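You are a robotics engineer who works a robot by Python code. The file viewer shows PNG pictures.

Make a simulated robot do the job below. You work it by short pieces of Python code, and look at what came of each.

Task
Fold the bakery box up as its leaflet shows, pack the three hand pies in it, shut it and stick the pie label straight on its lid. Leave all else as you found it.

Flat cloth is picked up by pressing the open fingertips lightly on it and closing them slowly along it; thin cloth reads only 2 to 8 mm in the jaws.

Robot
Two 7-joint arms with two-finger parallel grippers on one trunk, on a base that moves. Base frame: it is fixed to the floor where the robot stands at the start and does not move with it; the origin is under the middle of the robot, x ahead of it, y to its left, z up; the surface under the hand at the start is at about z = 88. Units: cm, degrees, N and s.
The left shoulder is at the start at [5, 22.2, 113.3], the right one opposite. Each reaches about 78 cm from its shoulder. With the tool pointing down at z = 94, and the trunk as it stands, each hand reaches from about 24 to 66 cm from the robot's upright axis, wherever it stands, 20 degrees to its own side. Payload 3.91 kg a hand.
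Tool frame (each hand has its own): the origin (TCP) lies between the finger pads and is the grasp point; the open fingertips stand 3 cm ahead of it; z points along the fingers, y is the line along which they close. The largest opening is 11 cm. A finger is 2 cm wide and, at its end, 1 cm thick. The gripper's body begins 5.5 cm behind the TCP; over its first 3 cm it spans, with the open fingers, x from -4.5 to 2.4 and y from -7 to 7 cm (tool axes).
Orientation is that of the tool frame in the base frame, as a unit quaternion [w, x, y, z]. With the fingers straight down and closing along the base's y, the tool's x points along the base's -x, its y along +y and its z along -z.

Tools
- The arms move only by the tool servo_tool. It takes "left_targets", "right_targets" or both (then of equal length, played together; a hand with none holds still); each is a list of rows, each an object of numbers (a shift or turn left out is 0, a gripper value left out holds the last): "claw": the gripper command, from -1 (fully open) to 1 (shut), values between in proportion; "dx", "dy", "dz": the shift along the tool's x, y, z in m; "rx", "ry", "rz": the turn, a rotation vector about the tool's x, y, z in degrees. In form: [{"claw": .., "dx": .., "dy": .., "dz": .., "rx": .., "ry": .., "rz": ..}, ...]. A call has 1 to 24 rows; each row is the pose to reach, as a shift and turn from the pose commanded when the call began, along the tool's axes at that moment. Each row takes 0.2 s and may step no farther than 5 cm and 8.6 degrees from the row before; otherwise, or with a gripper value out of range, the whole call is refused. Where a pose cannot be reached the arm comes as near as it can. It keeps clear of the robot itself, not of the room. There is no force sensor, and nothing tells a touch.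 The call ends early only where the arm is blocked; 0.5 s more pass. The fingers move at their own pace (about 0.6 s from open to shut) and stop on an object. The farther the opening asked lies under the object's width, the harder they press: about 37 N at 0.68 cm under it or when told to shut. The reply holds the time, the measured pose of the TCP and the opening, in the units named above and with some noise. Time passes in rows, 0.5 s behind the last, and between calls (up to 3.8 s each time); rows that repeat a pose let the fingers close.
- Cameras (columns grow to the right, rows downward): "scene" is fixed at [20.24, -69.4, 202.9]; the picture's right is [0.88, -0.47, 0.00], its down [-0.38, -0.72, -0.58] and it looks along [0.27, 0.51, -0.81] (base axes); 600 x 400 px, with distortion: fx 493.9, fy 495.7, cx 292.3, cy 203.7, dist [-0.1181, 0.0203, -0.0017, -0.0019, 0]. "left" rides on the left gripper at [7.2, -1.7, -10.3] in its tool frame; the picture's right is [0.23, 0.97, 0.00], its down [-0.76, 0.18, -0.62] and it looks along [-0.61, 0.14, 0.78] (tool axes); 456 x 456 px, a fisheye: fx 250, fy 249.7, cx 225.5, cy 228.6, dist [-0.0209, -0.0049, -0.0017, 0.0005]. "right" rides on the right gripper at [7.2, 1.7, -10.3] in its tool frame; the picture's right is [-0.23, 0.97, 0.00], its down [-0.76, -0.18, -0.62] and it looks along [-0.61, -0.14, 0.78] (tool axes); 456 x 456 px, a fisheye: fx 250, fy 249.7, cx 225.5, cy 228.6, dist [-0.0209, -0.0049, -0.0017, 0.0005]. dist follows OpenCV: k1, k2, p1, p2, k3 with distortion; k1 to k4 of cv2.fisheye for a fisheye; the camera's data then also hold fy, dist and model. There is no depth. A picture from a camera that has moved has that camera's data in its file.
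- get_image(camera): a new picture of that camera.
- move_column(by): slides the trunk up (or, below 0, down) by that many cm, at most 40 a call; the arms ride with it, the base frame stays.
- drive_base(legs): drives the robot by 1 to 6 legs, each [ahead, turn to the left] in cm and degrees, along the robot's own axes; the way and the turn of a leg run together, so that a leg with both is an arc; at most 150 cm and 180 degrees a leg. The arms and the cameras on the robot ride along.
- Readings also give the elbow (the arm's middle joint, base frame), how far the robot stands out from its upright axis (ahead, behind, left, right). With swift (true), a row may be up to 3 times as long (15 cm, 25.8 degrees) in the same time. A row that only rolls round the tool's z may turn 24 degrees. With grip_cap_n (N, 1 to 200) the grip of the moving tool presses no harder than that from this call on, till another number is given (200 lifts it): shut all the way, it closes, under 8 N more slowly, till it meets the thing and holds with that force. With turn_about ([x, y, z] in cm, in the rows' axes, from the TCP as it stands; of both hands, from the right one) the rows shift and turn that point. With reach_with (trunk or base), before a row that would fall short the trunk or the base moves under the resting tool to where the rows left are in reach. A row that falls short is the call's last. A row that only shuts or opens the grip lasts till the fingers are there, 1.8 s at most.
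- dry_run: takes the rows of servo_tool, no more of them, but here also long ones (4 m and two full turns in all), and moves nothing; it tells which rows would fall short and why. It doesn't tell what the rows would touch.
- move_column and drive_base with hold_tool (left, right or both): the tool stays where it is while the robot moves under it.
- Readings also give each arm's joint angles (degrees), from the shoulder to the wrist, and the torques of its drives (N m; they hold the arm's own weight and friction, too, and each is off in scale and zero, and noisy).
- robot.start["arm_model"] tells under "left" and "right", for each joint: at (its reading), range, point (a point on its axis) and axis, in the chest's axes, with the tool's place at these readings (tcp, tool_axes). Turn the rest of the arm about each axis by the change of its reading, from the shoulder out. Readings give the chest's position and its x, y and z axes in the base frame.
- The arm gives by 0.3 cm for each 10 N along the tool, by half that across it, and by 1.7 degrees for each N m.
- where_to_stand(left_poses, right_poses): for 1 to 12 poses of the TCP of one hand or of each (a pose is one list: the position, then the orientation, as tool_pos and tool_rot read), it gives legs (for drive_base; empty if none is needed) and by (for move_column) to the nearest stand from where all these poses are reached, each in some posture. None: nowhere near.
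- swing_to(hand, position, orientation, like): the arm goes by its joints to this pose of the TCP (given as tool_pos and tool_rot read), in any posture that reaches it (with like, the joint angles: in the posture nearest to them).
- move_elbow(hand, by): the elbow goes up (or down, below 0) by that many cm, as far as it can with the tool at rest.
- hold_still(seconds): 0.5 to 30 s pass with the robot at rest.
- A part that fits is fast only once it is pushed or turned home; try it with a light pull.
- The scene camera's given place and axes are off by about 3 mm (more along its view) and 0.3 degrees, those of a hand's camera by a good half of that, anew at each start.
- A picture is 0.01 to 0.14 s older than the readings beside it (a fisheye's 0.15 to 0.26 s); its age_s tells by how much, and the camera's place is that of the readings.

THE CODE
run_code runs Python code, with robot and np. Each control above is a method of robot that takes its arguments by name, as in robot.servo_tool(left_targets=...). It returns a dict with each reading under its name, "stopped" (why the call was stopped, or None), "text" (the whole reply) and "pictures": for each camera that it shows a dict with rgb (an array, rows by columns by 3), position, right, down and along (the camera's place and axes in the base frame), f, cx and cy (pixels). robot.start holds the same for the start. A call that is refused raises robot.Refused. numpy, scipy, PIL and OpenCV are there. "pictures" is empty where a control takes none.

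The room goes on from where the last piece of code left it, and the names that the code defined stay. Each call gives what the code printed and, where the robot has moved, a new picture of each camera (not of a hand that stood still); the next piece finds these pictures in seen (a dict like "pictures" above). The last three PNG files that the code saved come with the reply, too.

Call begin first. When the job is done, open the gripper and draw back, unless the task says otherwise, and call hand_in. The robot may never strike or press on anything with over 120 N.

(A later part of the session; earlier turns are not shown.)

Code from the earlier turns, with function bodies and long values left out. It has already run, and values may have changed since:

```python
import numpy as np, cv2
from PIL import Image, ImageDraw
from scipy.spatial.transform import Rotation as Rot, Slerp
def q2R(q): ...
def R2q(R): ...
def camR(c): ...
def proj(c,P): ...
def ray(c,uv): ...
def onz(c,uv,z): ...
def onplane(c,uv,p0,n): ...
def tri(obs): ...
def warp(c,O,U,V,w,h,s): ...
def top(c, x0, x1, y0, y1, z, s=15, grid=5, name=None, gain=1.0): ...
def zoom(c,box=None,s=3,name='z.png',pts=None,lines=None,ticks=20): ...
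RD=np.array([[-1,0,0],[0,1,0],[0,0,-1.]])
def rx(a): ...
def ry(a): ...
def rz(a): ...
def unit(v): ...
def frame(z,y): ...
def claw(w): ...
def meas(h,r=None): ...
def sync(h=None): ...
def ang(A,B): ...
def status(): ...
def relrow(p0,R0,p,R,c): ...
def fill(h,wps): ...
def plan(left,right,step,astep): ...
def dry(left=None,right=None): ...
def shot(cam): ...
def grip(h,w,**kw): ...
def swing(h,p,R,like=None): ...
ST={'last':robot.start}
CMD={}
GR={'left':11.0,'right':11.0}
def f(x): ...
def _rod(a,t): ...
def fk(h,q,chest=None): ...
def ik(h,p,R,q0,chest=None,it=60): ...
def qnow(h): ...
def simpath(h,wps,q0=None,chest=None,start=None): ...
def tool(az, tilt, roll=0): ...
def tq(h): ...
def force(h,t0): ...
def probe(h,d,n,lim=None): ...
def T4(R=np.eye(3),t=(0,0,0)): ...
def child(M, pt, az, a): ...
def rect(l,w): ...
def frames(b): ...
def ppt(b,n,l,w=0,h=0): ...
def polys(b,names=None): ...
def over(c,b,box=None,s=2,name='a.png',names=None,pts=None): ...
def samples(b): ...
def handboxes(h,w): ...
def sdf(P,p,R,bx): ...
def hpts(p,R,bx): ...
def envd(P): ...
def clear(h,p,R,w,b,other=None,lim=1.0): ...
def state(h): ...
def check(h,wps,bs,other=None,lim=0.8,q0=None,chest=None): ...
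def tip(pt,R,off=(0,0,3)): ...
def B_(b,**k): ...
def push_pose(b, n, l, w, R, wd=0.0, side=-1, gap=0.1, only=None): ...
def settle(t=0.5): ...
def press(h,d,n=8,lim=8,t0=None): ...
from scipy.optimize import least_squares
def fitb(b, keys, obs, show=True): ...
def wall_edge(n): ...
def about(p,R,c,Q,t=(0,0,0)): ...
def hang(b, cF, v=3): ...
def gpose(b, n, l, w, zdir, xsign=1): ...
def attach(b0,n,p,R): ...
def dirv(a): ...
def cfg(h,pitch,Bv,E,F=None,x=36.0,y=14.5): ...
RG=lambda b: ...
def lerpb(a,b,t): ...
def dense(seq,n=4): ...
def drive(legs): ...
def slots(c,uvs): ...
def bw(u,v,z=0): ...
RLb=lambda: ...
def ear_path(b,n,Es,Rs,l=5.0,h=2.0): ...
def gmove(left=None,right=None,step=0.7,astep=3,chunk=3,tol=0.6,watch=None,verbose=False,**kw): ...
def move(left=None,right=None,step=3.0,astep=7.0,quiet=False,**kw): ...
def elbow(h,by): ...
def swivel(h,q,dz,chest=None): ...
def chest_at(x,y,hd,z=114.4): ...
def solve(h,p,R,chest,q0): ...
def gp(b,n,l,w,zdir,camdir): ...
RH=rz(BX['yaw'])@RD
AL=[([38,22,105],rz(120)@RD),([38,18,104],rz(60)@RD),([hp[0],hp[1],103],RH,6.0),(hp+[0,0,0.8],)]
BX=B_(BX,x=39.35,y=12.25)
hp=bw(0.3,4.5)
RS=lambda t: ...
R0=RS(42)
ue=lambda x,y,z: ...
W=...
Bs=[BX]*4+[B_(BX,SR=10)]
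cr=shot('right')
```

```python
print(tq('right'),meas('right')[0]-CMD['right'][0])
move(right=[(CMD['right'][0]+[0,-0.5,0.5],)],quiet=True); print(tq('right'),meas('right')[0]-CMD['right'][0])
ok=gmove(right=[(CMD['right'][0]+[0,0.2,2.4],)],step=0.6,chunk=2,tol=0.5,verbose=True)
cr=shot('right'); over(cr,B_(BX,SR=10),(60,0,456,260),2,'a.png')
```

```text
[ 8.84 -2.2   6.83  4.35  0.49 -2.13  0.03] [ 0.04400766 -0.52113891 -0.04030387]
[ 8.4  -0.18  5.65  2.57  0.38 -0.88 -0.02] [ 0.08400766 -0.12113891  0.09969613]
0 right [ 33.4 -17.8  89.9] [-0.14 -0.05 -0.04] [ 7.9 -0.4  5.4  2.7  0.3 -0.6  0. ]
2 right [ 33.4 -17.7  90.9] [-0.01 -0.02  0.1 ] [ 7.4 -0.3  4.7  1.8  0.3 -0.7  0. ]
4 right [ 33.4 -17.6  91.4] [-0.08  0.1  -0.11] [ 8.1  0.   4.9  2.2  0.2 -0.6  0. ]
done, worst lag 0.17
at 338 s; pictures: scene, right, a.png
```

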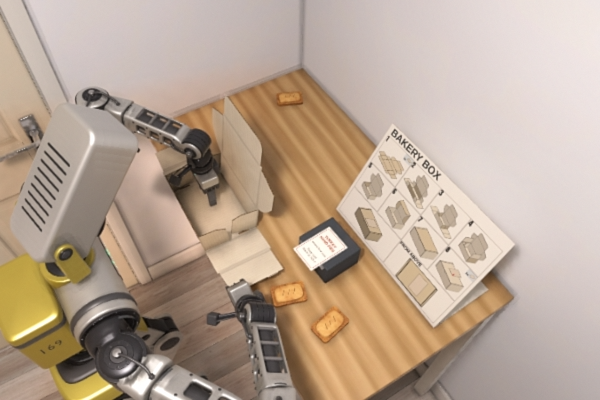

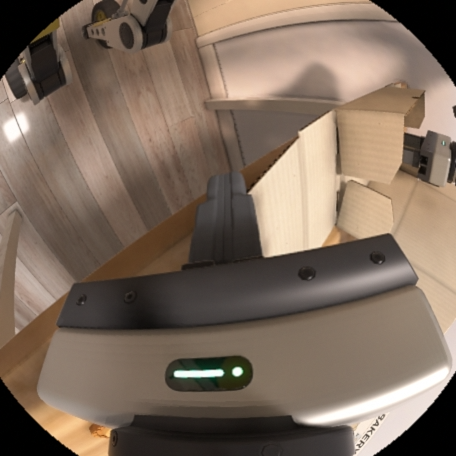

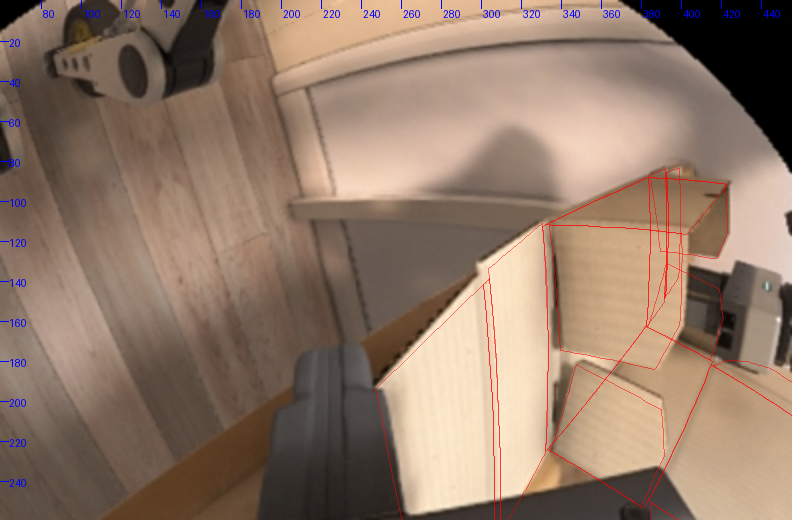

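```python
def side_pt(b,sg,u,s,z): return ppt(b,'floor',u,sg*(11.75-s),z)
u0=-6.9
W=[]
for a in [15,22,30,38,46]:
    r=16.25-0.006*a; W.append((tip(side_pt(BX,-1,u0+ (a>25)*(a-25)*0.1,-r*np.cos(np.radians(a)),r*np.sin(np.radians(a))),R0,(0,1,1.7)),))
for a,u in [(54,-3.5),(62,-2)]:
    r=14.6; W.append((tip(side_pt(BX,-1,u,-r*np.cos(np.radians(a)),r*np.sin(np.radians(a))),R0,(0,1,3)),))
print([w[0].round(1) for w in W])
ok=gmove(right=W,step=0.8,chunk=3,tol=0.5)
cl=shot('scene'); over(cl,B_(BX,SR=54,KR=8,IR=8),(150,90,320,310),4,'a.png')
```

```text
[array([ 33.5, -17.2,  93. ]), array([ 33.5, -16.5,  94.8]), array([ 33.9, -15.5,  96.8]), array([ 34.7, -14.2,  98.7]), array([ 35.4, -12.6, 100.3]), array([ 36.7, -10.9, 101.6]), array([ 38.1,  -9.2, 102.7])]
done, worst lag 0.16
at 346 s; pictures: scene, right, a.png
```

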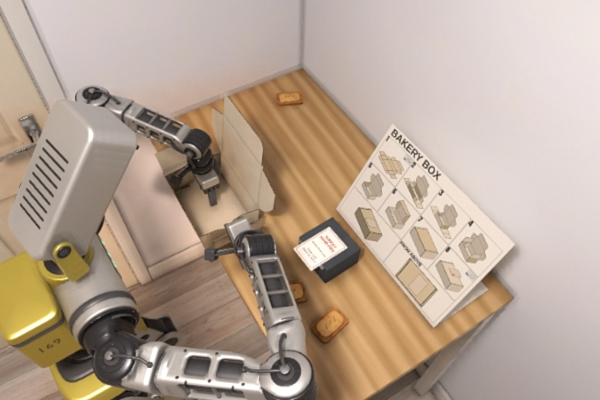

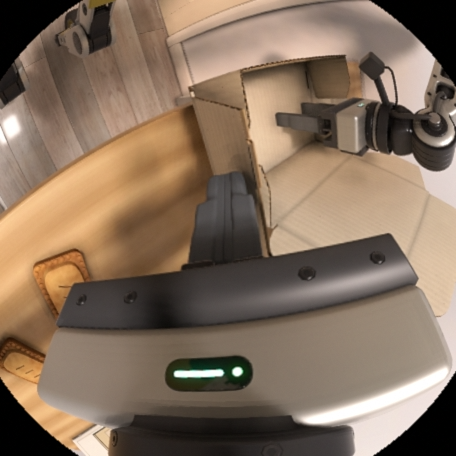

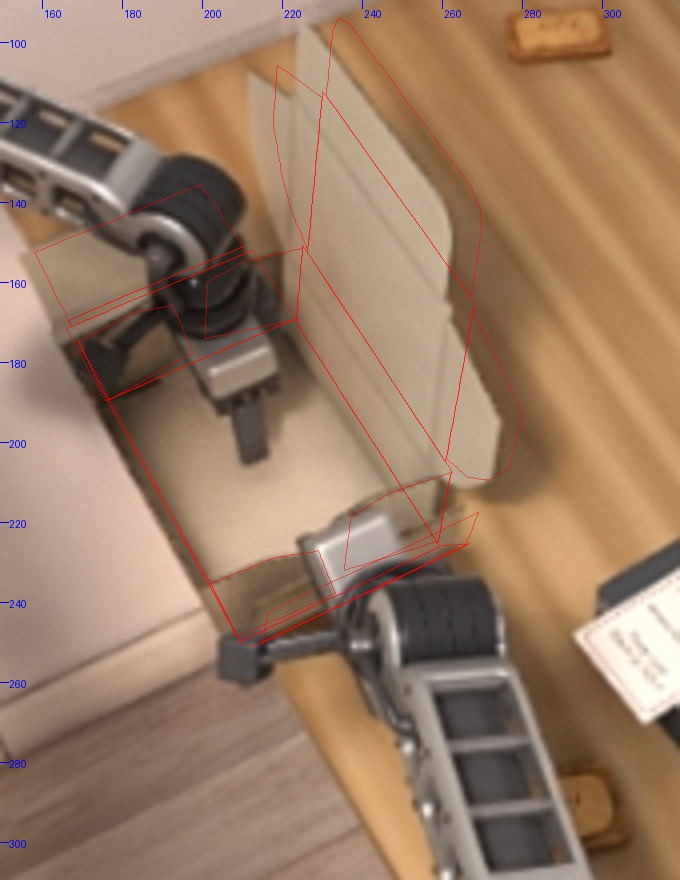

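```python
def roll_path(b,sg,Ts,l=5.5,u=0.0,tmax=48,wfree=7.2,gap=0.12):
    n='R' if sg<0 else 'L'; out=[]; only=-sg
    Rf=lambda t: rz(b['yaw'])@rx(-sg*t)@RD
    Minv=np.linalg.inv(frames(b)['floor'][0])
    for S,T,zo in Ts:
        bb=B_(b,**{'S'+n:S,'K'+n:T/2,'I'+n:T/2}); wv=-sg*u
        def pose(x):
            R=Rf(x[0]); return push_pose(bb,'I'+n,l,wv,R,wd=x[1],gap=0.15,only=only),R
        def res(x):
            p,R=pose(x); o=Minv@np.r_[p+R@np.array([0,-only*x[1]/2,3]),1]
            return [11.75-sg*o[1]+0.15+gap,o[2]-zo]
        x=[tmax,wfree] if zo is None else least_squares(res,[20,4.]).x
        p,R=pose(x); out.append((bb,p,R,float(x[1]),float(x[0])))
    return out
Ts=[(62,14,None),(72,16,None),(82,18,None),(89,24,None),(90,35,None),(90,48,None),(90,62,6.6),(90,76,5.9),(90,90,5.2),(90,105,4.5),(90,120,3.8),(90,135,3.2),(90,150,2.7),(90,162,2.5),(90,172,2.4)]
RP=roll_path(B_(BX,B=84,EFR=90,EBR=90),-1,Ts)
for r in RP: print(r[0]['SR'],r[0]['KR']*2,'w %.1f tilt %.1f'%(r[3],r[4]))
q=check('right',[(r[1],r[2],r[3]) for r in RP],[r[0] for r in RP],lim=0.9)
print([clear('left',*state('left'),r[0],lim=2.5) for r in RP[6:10]])
```

```text
62 14.0 w 7.2 tilt 48.0
72 16.0 w 7.2 tilt 48.0
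82 18.0 w 7.2 tilt 48.0
89 24.0 w 7.2 tilt 48.0
90 35.0 w 7.2 tilt 48.0
90 48.0 w 7.2 tilt 48.0
90 62.0 w 6.6 tilt 41.3
90 76.0 w 6.8 tilt 35.2
90 90.0 w 6.7 tilt 29.8
90 105.0 w 6.4 tilt 24.5
90 120.0 w 5.8 tilt 20.1
90 135.0 w 4.9 tilt 16.0
90 150.0 w 3.8 tilt 12.4
90 162.0 w 2.8 tilt 8.3
90 172.0 w 1.9 tilt 4.6
0 [ 40.1 -10.3 100. ]  [  96   51 -106  117  -66   35 -124] el [ 30 -51 118] {'f+:IR': 0.2}
1 [ 40.   -7.7 100.8]  [  98   46 -106  116  -68   33 -118] el [ 32 -49 119] {'f+:IR': 0.2}
2 [ 40.   -5.  101.2]  [  99   40 -106  114  -70   32 -113] el [ 33 -46 120] {'f+:IR': 0.2}
3 [ 39.9  -2.6 100.9]  [ 100   35 -107  112  -72   30 -110] el [ 35 -44 120] {'f+:IR': 0.2}
4 [ 39.8  -1.3 100.4]  [  99   32 -108  111  -74   28 -108] el [ 35 -43 120] {'f+:IR': 0.2}
5 [39.8 -0.2 99.5]  [  99   30 -109  110  -75   27 -106] el [ 36 -42 120] {'f+:IR': 0.2}
6 [39.8  0.7 99.2]  [ 102   25 -110  107  -75   31 -101] el [ 36 -39 122] {'f+:IR': 0.2, 'f-:EFR': 0.6, 'f-:EBR': 0.6, 'f-:SR': 0.3}
7 [39.7  1.3 98.5]  [ 104   20 -112  104  -75   36  -99] el [ 36 -37 123] {'f+:IR': 0.2, 'f-:EFR': 0.6, 'f-:EBR': 0.6, 'f-:SR': 0.3}
8 [39.7  1.7 97.7]  [ 106   16 -113  101  -74   40  -98] el [ 37 -35 124] {'f+:IR': 0.2, 'f-:EFR': 0.6, 'f-:EBR': 0.6, 'f-:SR': 0.3}
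9 [39.7  1.9 96.8]  [ 106   12 -114   99  -73   44  -97] el [ 37 -33 124] {'f+:IR': 0.2, 'f-:EFR': 0.6, 'f-:EBR': 0.6, 'f-:SR': 0.3}
10 [39.7  1.9 95.8]  [ 107    9 -115   96  -72   47  -96] el [ 37 -31 124] {'f+:IR': 0.2, 'f-:EFR': 0.6, 'f-:EBR': 0.6, 'f-:SR': 0.3}
11 [39.7  1.8 95. ]  [ 107    7 -116   94  -72   50  -96] el [ 37 -30 124] {'f+:IR': 0.3, 'f-:EFR': 0.6, 'f-:EBR': 0.6, 'f-:SR': 0.3}
12 [39.7  1.5 94.2]  [ 107    5 -117   92  -71   53  -96] el [ 36 -29 124] {'f+:IR': 0.2, 'f-:EFR': 0.6, 'f-:EBR': 0.6, 'f-:SR': 0.3}
13 [39.7  1.2 93.9]  [ 107    2 -117   90  -70   56  -96] el [ 36 -28 125] {'f+:IR': 0.2, 'f-:EFR': 0.6, 'f-:EBR': 0.6, 'f-:SR': 0.3}
14 [39.7  0.9 93.7]  [ 107    0 -118   89  -69   59  -96] el [ 36 -27 125] {'f+:IR': 0.2, 'f+:KR': 0.5, 'f-:EFR': 0.6, 'f-:EBR': 0.6, 'f-:SR': 0.3, 'f-:KR': 0.7}
[{'f+:floor': -0.3, 'f+:table': -0.8, 'f-:floor': -0.3, 'f-:table': -0.8, 'body:EFL': 1.7, 'body:EBL': 1.8}, {'f+:floor': -0.3, 'f+:table': -0.8, 'f-:floor': -0.3, 'f-:table': -0.8, 'body:EFL': 1.7, 'body:EBL': 1.8}, {'f+:floor': -0.3, 'f+:table': -0.8, 'f-:floor': -0.3, 'f-:table': -0.8, 'body:EFL': 1.7, 'body:EBL': 1.8, 'body:IR': 2.4}, {'f+:floor': -0.3, 'f+:table': -0.8, 'f-:floor': -0.3, 'f-:table': -0.8, 'body:EFL': 1.7, 'body:EBL': 1.8}]
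at 346 s; pictures: none, as the robot has not moved
```

```python
WP=[(r[1],r[2],r[3]) for r in RP]
move(right=[WP[0]],step=0.6,quiet=True,grip_cap_n=15)
ok=gmove(right=WP[1:6],step=0.7,chunk=3,tol=0.5)
cr=shot('right'); over(cr,RP[5][0],(100,0,456,300),2.4,'a.png',names=['SR','KR','IR','EFR','EBR','F','B'])
```

```text
done, worst lag 0.32
at 353 s; pictures: scene, right, a.png
```

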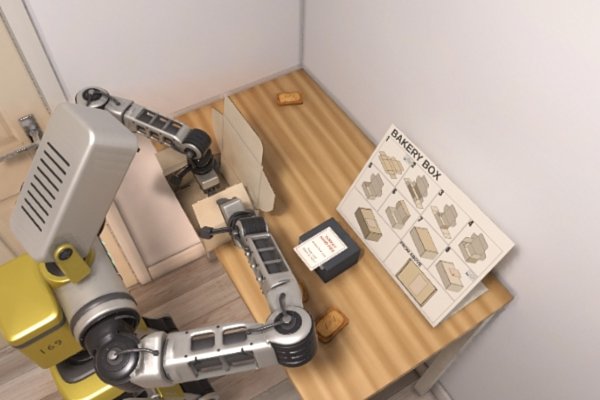

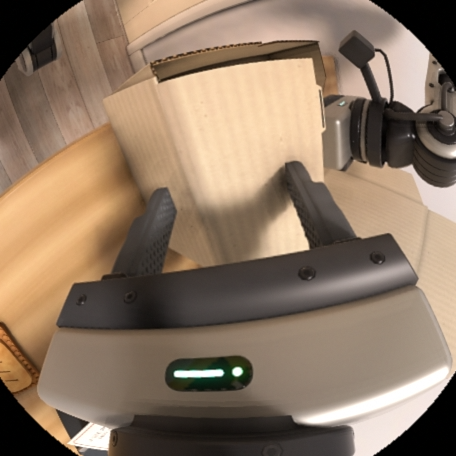

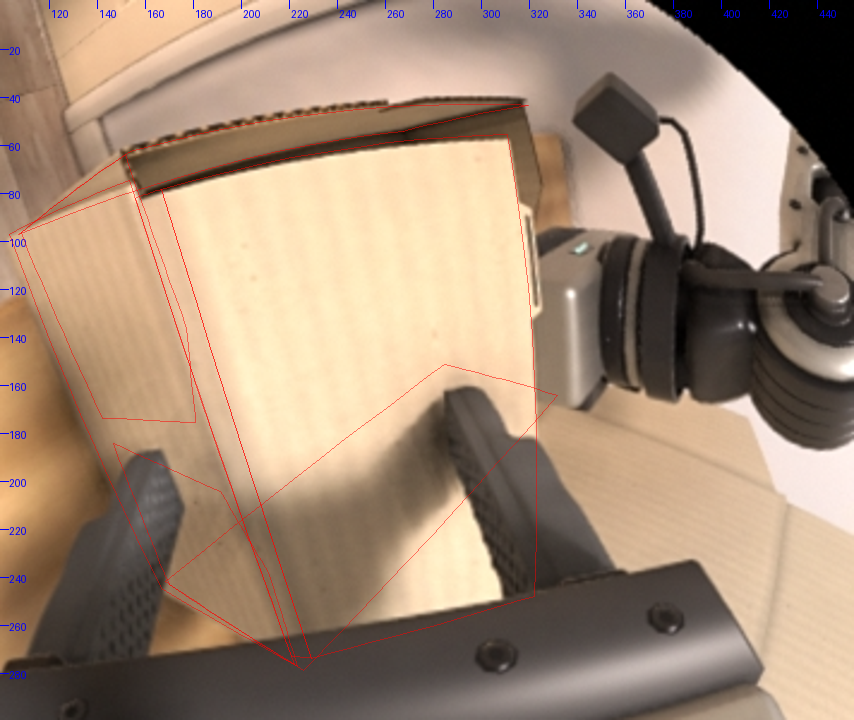

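```python
def quant(h,wps,only,step=0.6,dq=0.4):
    rows=plan(wps if h=='left' else None,wps if h=='right' else None,step,3)[h]; g0=GR[h]; out=[]
    for p,R,g in rows:
        if abs(g-g0)>=dq*0.8: g0=g
        out.append((p+R[:,1]*only*(g0-g)/2,R,g0))   # outer finger stays on plan
    return out
ok=gmove(right=quant('right',WP[6:11],+1),step=9,astep=8,chunk=2,tol=0.5)
status()
cr=shot('right'); over(cr,RP[10][0],(100,0,456,300),2.4,'a.png',names=['SR','KR','IR','EFR','EBR','F','B'])
```

```text
GUARD right row 12 of 12 cmd [39.71  1.92 95.81] lag [ 0.09 -0.16  0.47]
left p [39.61 16.91 91.3 ] err [0.12 0.15 1.  ] ang 0.5 w 5.99 q [88.7, 52.5, -99.2, 108.2, -94.3, 80.3, -128.4] elb [19.68, 37.11, 114.81]
right p [39.66  1.66 96.26] err [-0.05 -0.26  0.45] ang 0.3 w 5.72 q [108.3, 9.7, -114.4, 96.4, -70.1, 47.9, -97.6] elb [36.27, -31.23, 124.12]
t 358.1 chest [0.12, -10.05, 115.87] stopped None
at 358 s; pictures: scene, right, a.png
```

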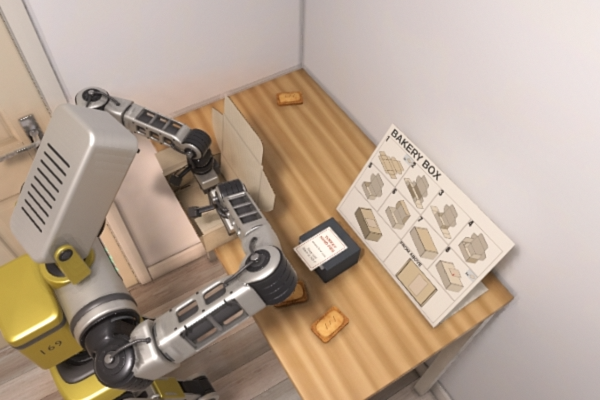

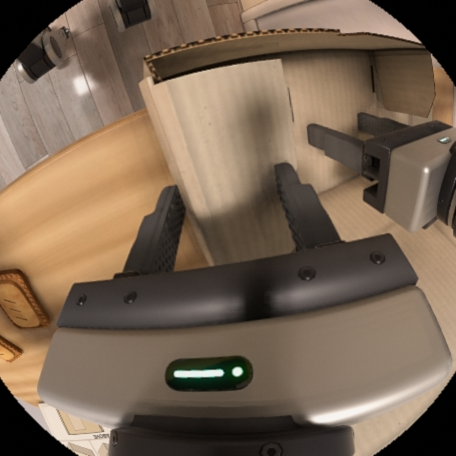

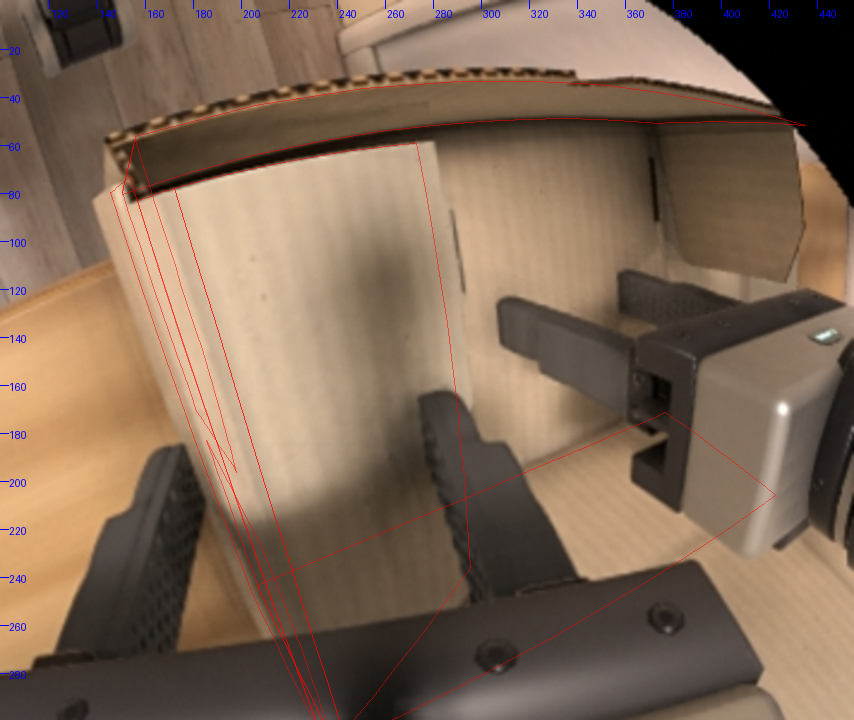

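```python
print(tq('right'))
cl=shot('left'); zoom(cl,(0,20,200,280),4,'a.png')
cs=shot('scene'); over(cs,B_(RP[10][0],B=82),(170,80,300,270),4,'b.png',names=['B','L','T','DR'])
```

```text
[ 8.16 -1.1   3.46 -1.25 -0.27 -1.04 -0.01]
at 358 s; pictures: a.png, b.png
```

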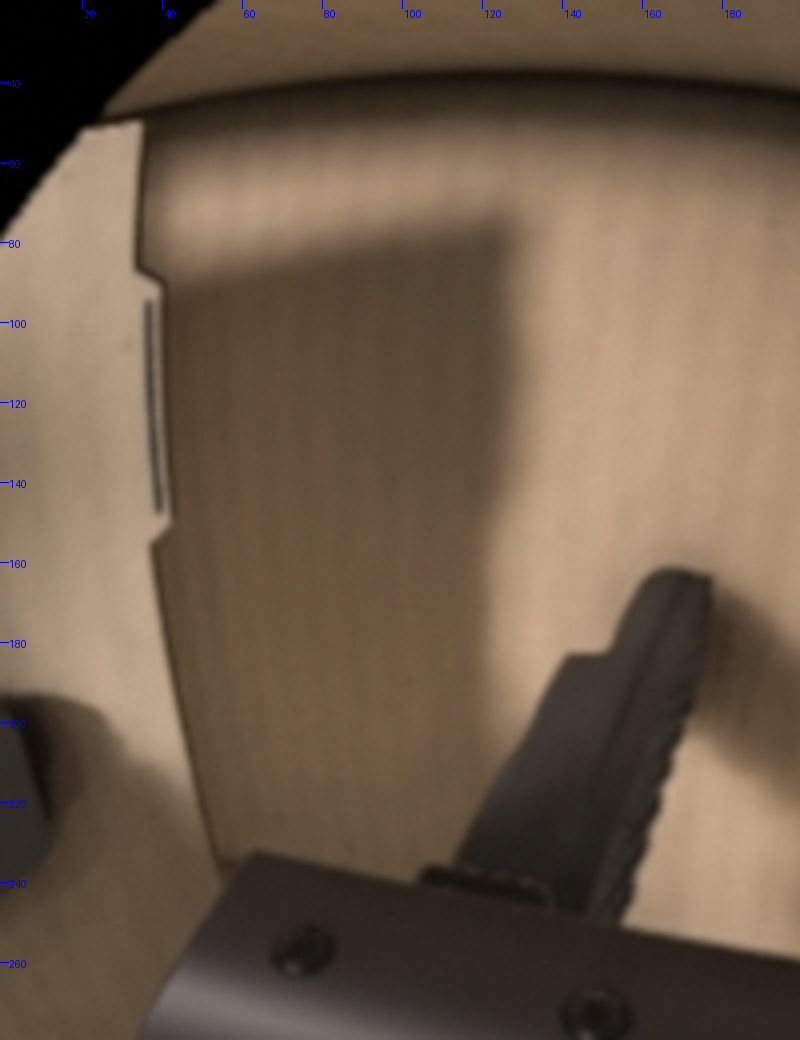

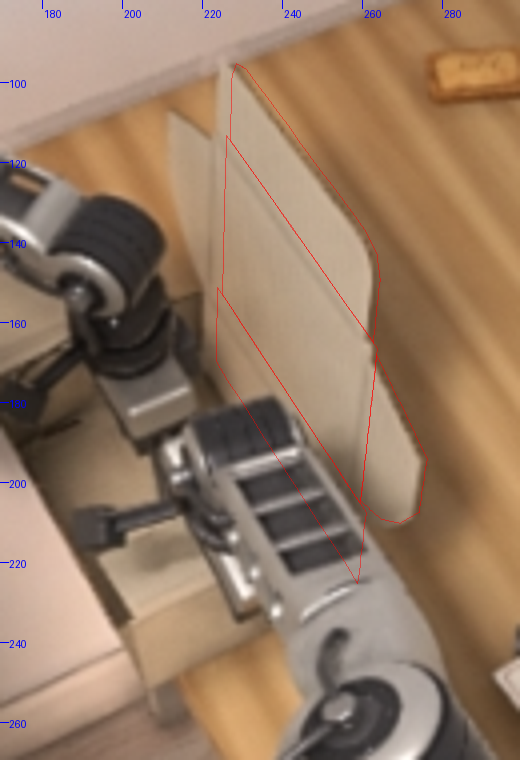

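```python
rows=quant('right',WP[11:14],+1,step=0.45)
t0=tq('right')
for r in rows:
    move(right=[r],step=9,astep=8,quiet=True)
    e=meas('right')[0]-CMD['right'][0]
    print(r[0].round(1),'w %.2f/%.2f'%(r[2],ST['last']['right_gripper_width']),'lag',e.round(2),'dF',force('right',t0).round(1))
    if np.linalg.norm(e)>0.95: break
cr=shot('right'); over(cr,RP[13][0],(100,0,456,300),2.2,'a.png',names=['SR','KR','IR','F','B'])
cl=shot('left'); over(cl,RP[13][0],(0,20,240,280),2.6,'b.png',names=['SR','KR','IR','F','B','floor'])
```

```text
[39.7  1.9 95.4] w 5.36/5.40 lag [-0.09 -0.33  0.16] dF [ 0.4 -0.1 -5.1]
[39.7  1.8 95. ] w 4.93/4.91 lag [-0.23 -0.18  0.24] dF [ 0.7 -0.1 -4.7]
[39.7  1.6 94.6] w 4.39/4.39 lag [-0.08 -0.28  0.16] dF [ 1.5  1.5 -6.7]
[39.7  1.5 94.2] w 3.84/3.89 lag [-0.01 -0.2   0.22] dF [ 2.3  0.9 -7.3]
[39.7  1.3 94.1] w 3.32/3.34 lag [-0.12 -0.2   0.17] dF [ 0.6  1.4 -7. ]
[39.7  1.2 93.9] w 2.81/2.85 lag [-0.14 -0.23  0.22] dF [ 0.2  2.5 -7.4]
at 362 s; pictures: scene, right, a.png, b.png
```

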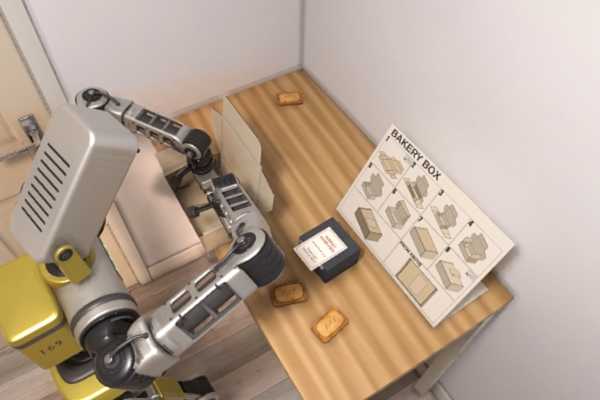

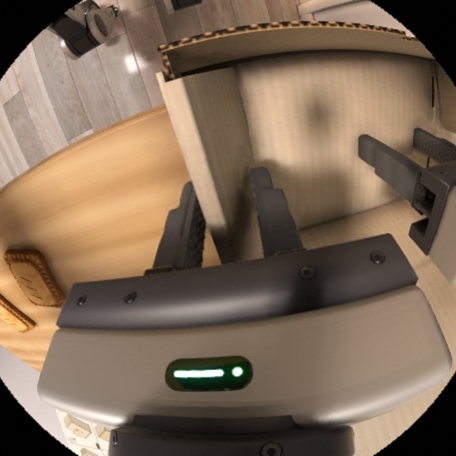

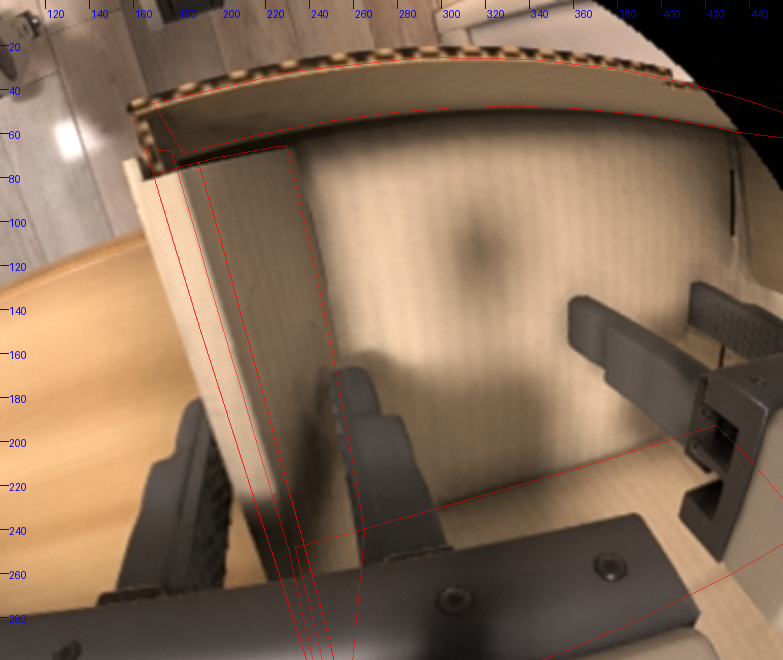

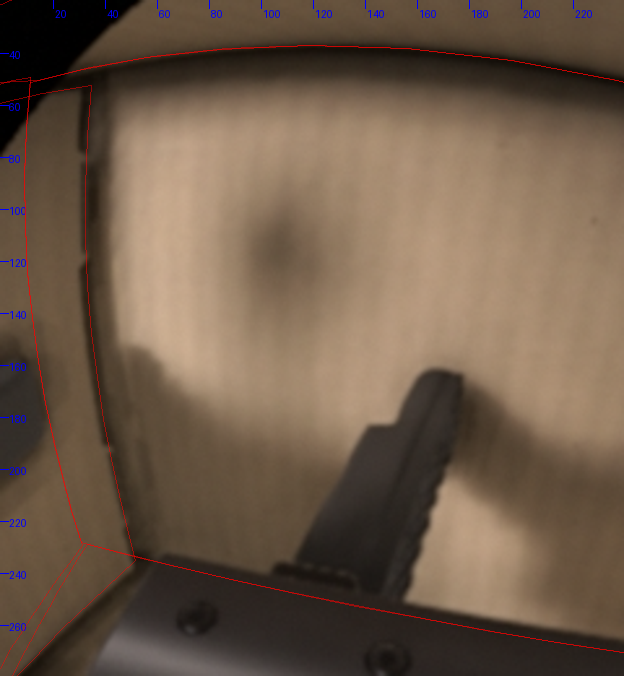

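```python
pe=side_pt(BX,-1,0,0.45,5.1)
rows=quant('right',[(WP[14][0]+[0,0.1,0],WP[14][1],1.9),(pe,RS(0),1.1)],+1,step=0.3)
for r in rows:
    move(right=[r],step=9,astep=8,quiet=True)
    e=meas('right')[0]-CMD['right'][0]
    print(r[0].round(2),'w %.2f/%.2f'%(r[2],ST['last']['right_gripper_width']),'lag',e.round(2),'dF',force('right',t0).round(1))
    if np.linalg.norm(e)>0.8: break
grip('right',0.3,grip_cap_n=15)
b=B_(BX,SR=90,KR=90,IR=90,EFR=90,EBR=90,B=84)
cr=shot('right'); over(cr,b,(100,0,356,260),3,'a.png',names=['SR','KR','IR','F'])
cl=shot('left'); zoom(cl,(0,20,120,280),3,'b.png')
```

```text
[39.74  1.11 93.77] w 2.35/2.42 lag [-0.12 -0.17  0.16] dF [ 0.8 -0.  -3.9]
[39.75  1.03 93.67] w 1.90/1.98 lag [-0.14 -0.27  0.22] dF [ 0.5 -0.2 -5.7]
[39.74  1.   93.48] w 1.50/1.54 lag [ 0.04 -0.28  0.29] dF [-0.9 -0.4 -4.3]
[39.74  0.96 93.3 ] w 1.10/1.24 lag [-0.07 -0.18  0.26] dF [ 0.5 -0.9 -3.3]
right width 1.05
at 365 s; pictures: scene, right, a.png, b.png
```

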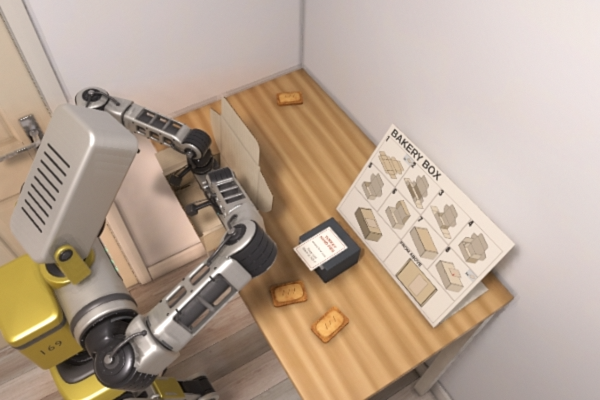

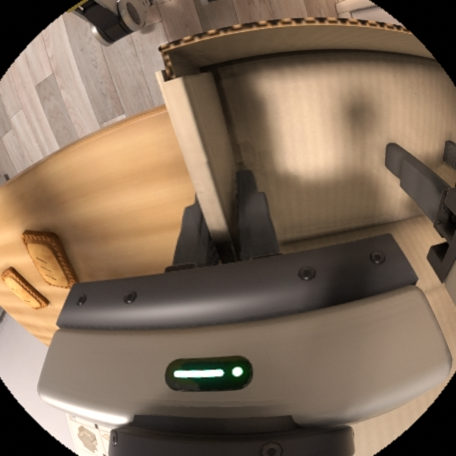

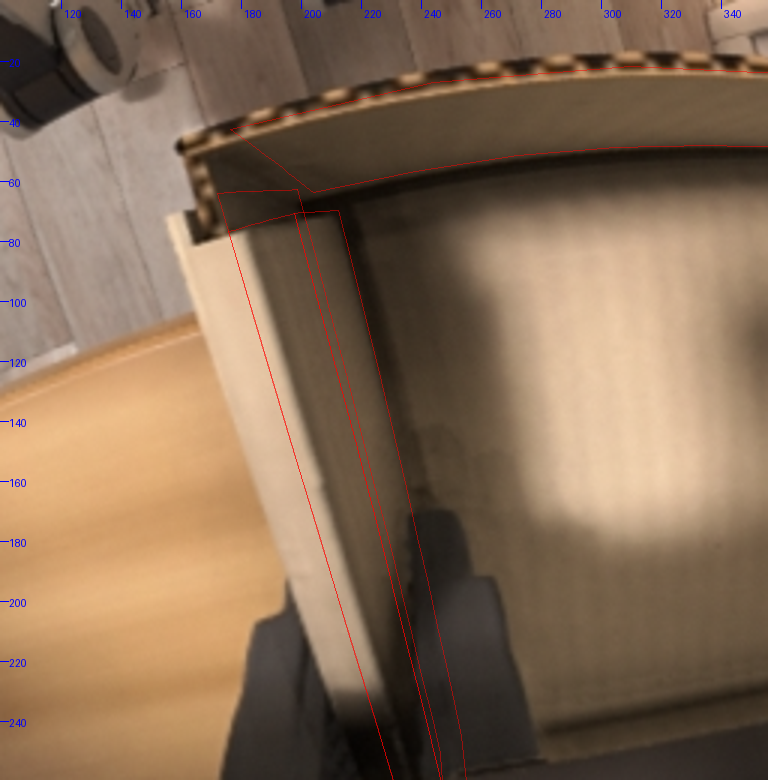

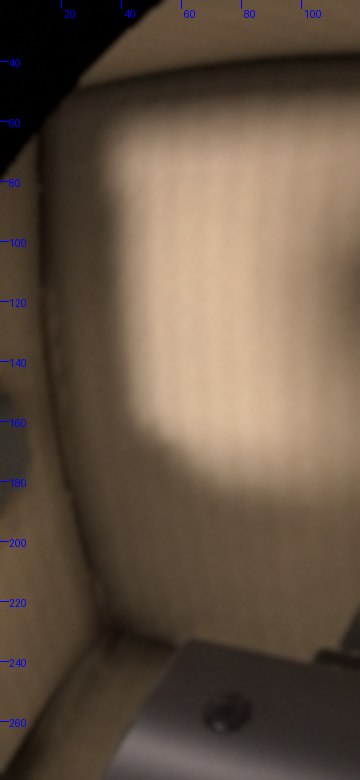

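```python
move(right=[(None,None,1.6),(None,None,2.4),(None,None,3.2),(None,None,4.0),(None,None,5.0),(None,None,5.0)])
settle(1.5)
cr=shot('right'); cl=shot('left')
def bright(c,g=0.6): d=dict(c); d['rgb']=np.clip(255*(c['rgb']/255.)**g,0,255).astype(np.uint8); return d
zoom(bright(cr),(120,0,340,260),3,'a.png'); zoom(bright(cl),(0,20,120,280),3,'b.png')
```

```text
left p [39.61 16.92 91.3 ] err [0.12 0.16 1.  ] ang 0.4 w 6.02 q [88.8, 52.5, -99.2, 108.3, -94.2, 80.4, -128.3] elb [19.45, 37.02, 115.25]
right p [39.63  1.02 93.2 ] err [-0.11  0.06 -0.1 ] ang 0.3 w 4.97 q [108.8, -3.4, -119.1, 85.5, -66.4, 63.2, -97.3] elb [35.43, -24.88, 124.21]
t 367.2 chest [0.25, -10.22, 115.91] stopped None
at 369 s; pictures: scene, right, a.png, b.png
```

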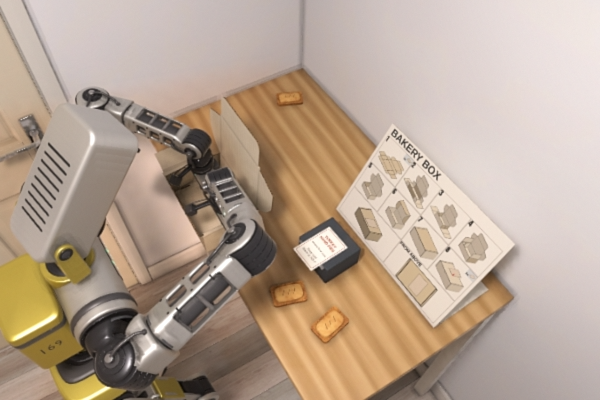

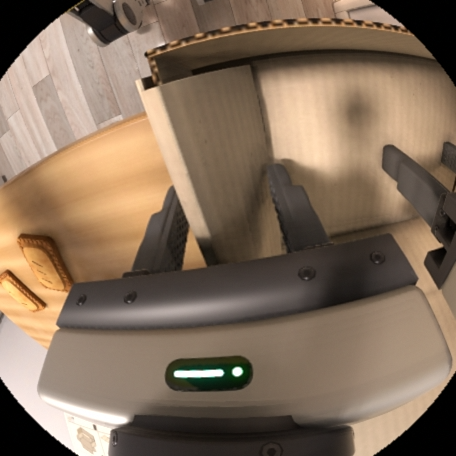

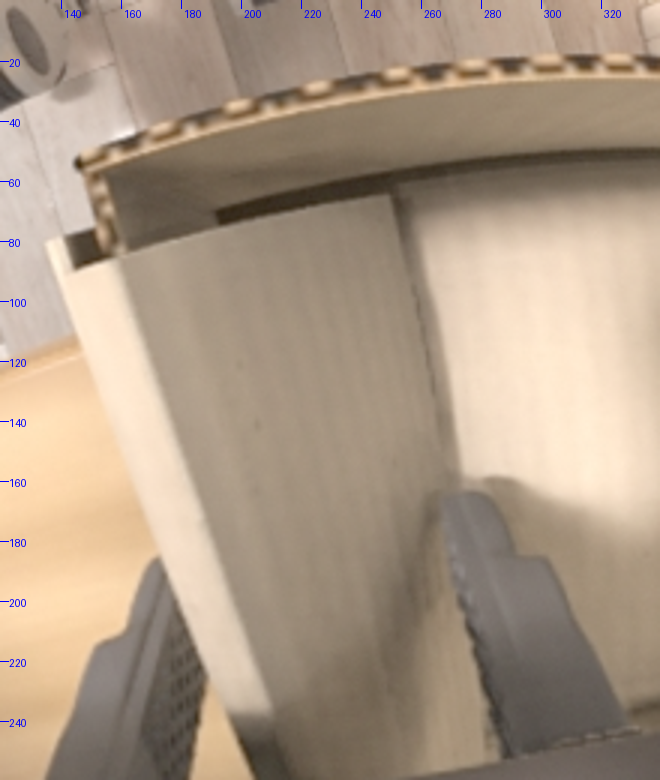

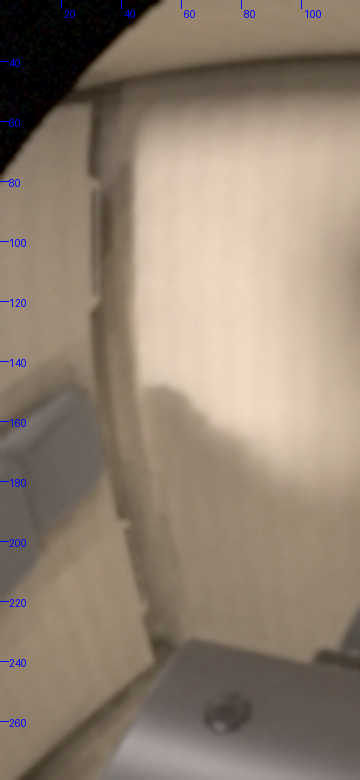

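```python
Rn=RS(-5); w=5.0
inner=lambda s,z: tip(side_pt(BX,-1,0,s,z),Rn,(0,w/2,3))
print([clear('right',inner(s,1.0),Rn,w,B_(b,KR=80,IR=80),state('left')) for s in (2.9,)])
move(right=[(inner(3.1,1.6),Rn,w),(inner(2.6,1.1),)],step=0.4,astep=2,quiet=True)
t0=tq('right'); ims=[]
for s in [2.0,1.5,1.2,1.0,0.8,0.6,0.4]:
    move(right=[(inner(s,1.0),)],step=0.3,quiet=True)
    e=meas('right')[0]-CMD['right'][0]; F=force('right',t0)
    print(s,'lag',e.round(2),'dF',F.round(1),'w',ST['last']['right_gripper_width'])
    ims.append(np.array(zoom(bright(shot('left')),(0,40,60,260),3,None,ticks=0)))
    if F[1]>9: break
Image.fromarray(np.hstack(ims)).save('a.png')
```

```text
[{'f+:floor': 0.9, 'f+:IR': -0.1}]
2.0 lag [-0.11  0.01 -0.05] dF [ 1.1  0.6 -3.1] w 4.98
1.5 lag [ 0.05 -0.09 -0.02] dF [ 0.4  0.7 -1. ] w 4.98
1.2 lag [-0.06 -0.08 -0.09] dF [ 0.5  0.9 -4. ] w 4.98
1.0 lag [-0.05 -0.05 -0.06] dF [ 0.2  1.3 -2.4] w 4.98
0.8 lag [-0.03  0.08 -0.14] dF [-0.1  0.4 -3.2] w 4.98
0.6 lag [-0.01  0.09 -0.06] dF [ 0.2  1.4 -1.3] w 4.99
0.4 lag [-0.02 -0.08 -0.09] dF [ 1.8  0.8 -2.8] w 4.98
at 375 s; pictures: scene, right, a.png
```

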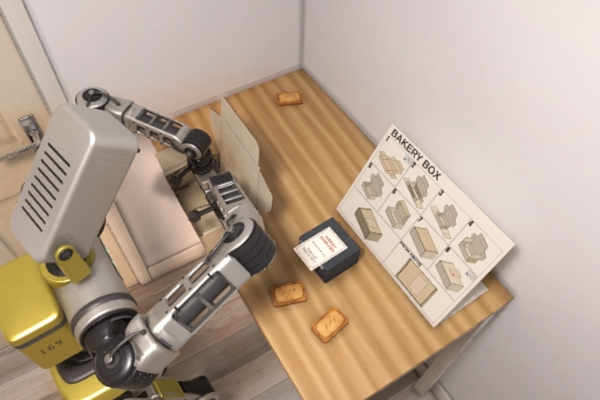

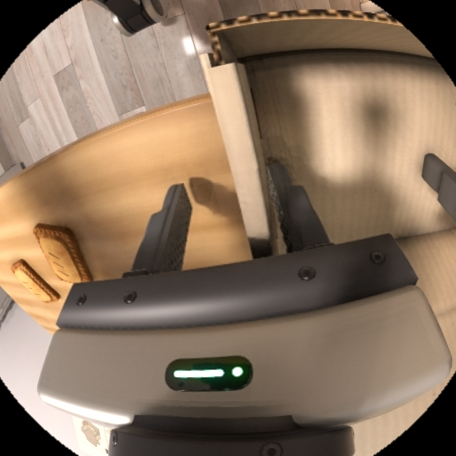

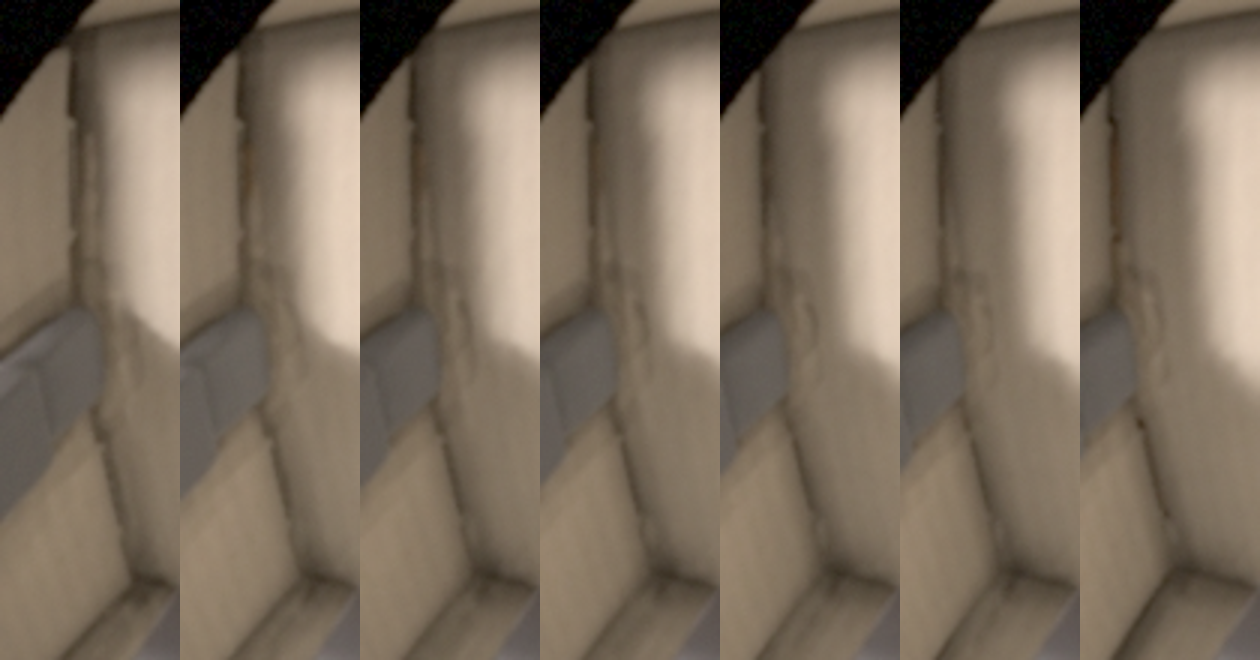

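```python
ims=[]
for s in [0.25,0.1,-0.05,-0.2,-0.35]:
    move(right=[(inner(s,1.0),)],step=0.3,quiet=True)
    e=meas('right')[0]-CMD['right'][0]; F=force('right',t0)
    print(s,'lag',e.round(2),'dF',F.round(1),'w',ST['last']['right_gripper_width'])
    ims.append(np.array(zoom(bright(shot('left')),(0,40,60,260),3,None,ticks=0)))
    if F[1]>7: break
Image.fromarray(np.hstack(ims)).save('a.png')
zoom(bright(shot('right')),(170,0,340,260),3,'b.png')
```

```text
0.25 lag [-0.05  0.04 -0.07] dF [ 2.3  3.3 -3.2] w 5.01
0.1 lag [-0.17  0.23 -0.07] dF [ 1.5  5.8 -4.6] w 5.06
-0.05 lag [-0.19  0.37 -0.08] dF [ 0.4  6.  -0.5] w 5.04
-0.2 lag [-0.15  0.37 -0.04] dF [ 0.8  7.7 -3.9] w 5.07
at 377 s; pictures: scene, a.png, b.png
```

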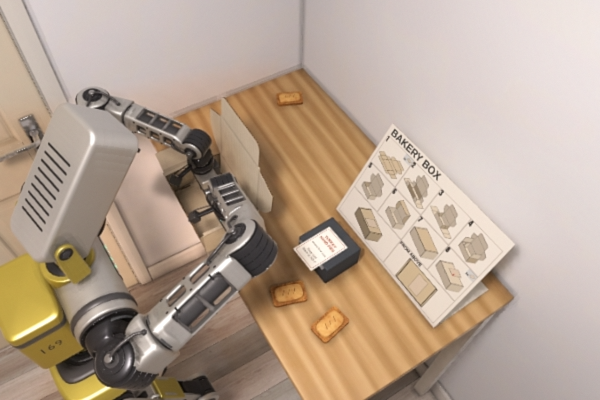

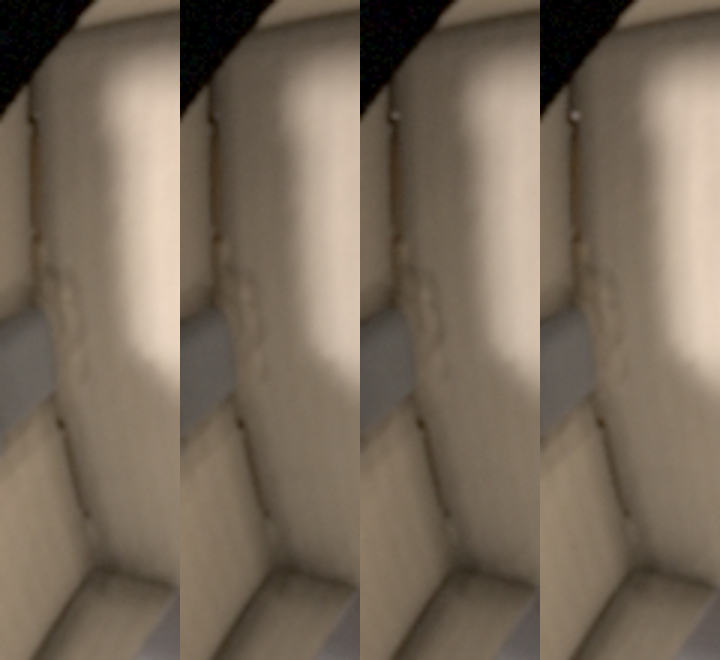

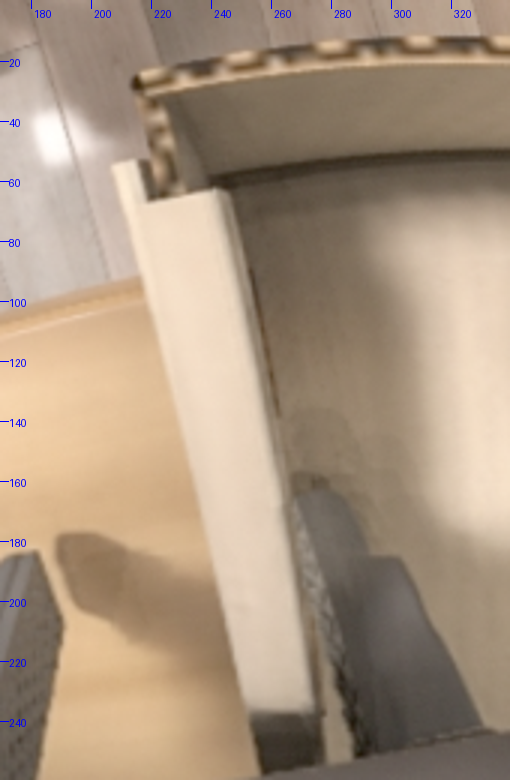

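```python
ims=[]
for s in [0.4,0.8,1.5,2.6]:
    move(right=[(inner(s,1.0),)],step=0.3,quiet=True)
    ims.append(np.array(zoom(bright(shot('left')),(0,40,60,260),3,None,ticks=0)))
settle(2); ims.append(np.array(zoom(bright(shot('left')),(0,40,60,260),3,None,ticks=0)))
Image.fromarray(np.hstack(ims)).save('a.png')
```

```text
at 383 s; pictures: scene, right, a.png
```

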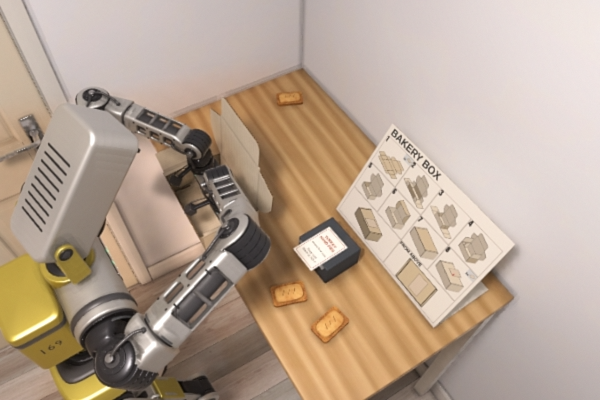

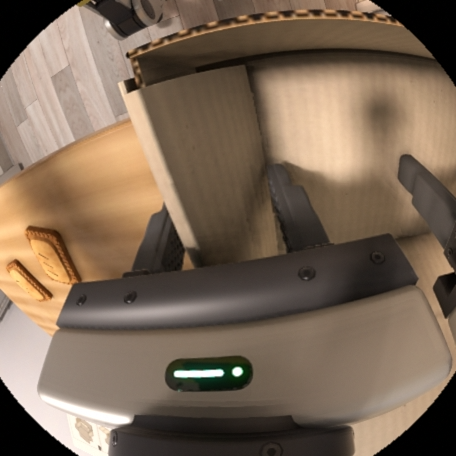

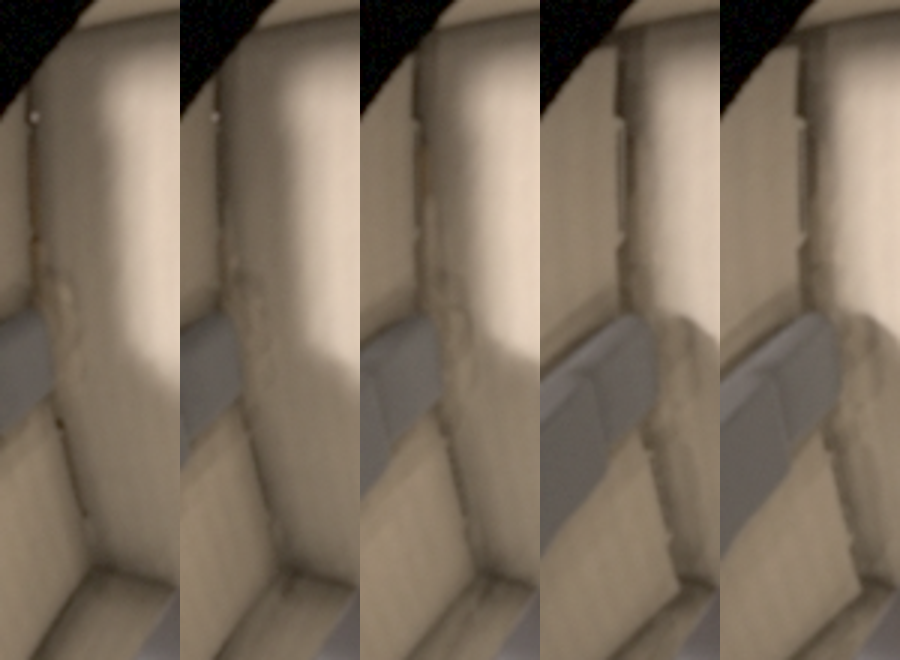

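```python
ims=[]; snap=lambda: ims.append(np.array(zoom(bright(shot('left')),(0,40,50,260),3,None,ticks=0)))
move(right=[(inner(2.4,1.4),),(inner(0.5,1.4),)],step=0.4,quiet=True); snap()
t0=tq('right')
for s,z in [(0.0,1.4),(-0.1,1.15),(-0.1,0.9),(-0.1,0.65),(0.5,0.7),(1.0,0.8),(2.0,0.9)]:
    move(right=[(inner(s,z),)],step=0.25,quiet=True)
    e=meas('right')[0]-CMD['right'][0]; F=force('right',t0)
    print(s,z,'lag',e.round(2),'dF',F.round(1)); snap()
Image.fromarray(np.hstack(ims)).save('a.png')
```

```text
0.0 1.4 lag [0.01 0.16 0.02] dF [-0.4  4.   1.7]
-0.1 1.15 lag [0.01 0.22 0.25] dF [-1.2  5.   6.9]
-0.1 0.9 lag [-0.02  0.34  0.23] dF [-0.8  4.8  7.8]
-0.1 0.65 lag [-0.12  0.24  0.24] dF [-0.7  4.9  8.9]
0.5 0.7 lag [-0.09  0.02  0.08] dF [-0.7 -2.7  4.8]
1.0 0.8 lag [ 0.07 -0.07 -0.06] dF [-0.1 -1.2  2.8]
2.0 0.9 lag [-0.07 -0.05 -0.06] dF [-0.3 -2.2  3.1]
at 389 s; pictures: scene, right, a.png
```

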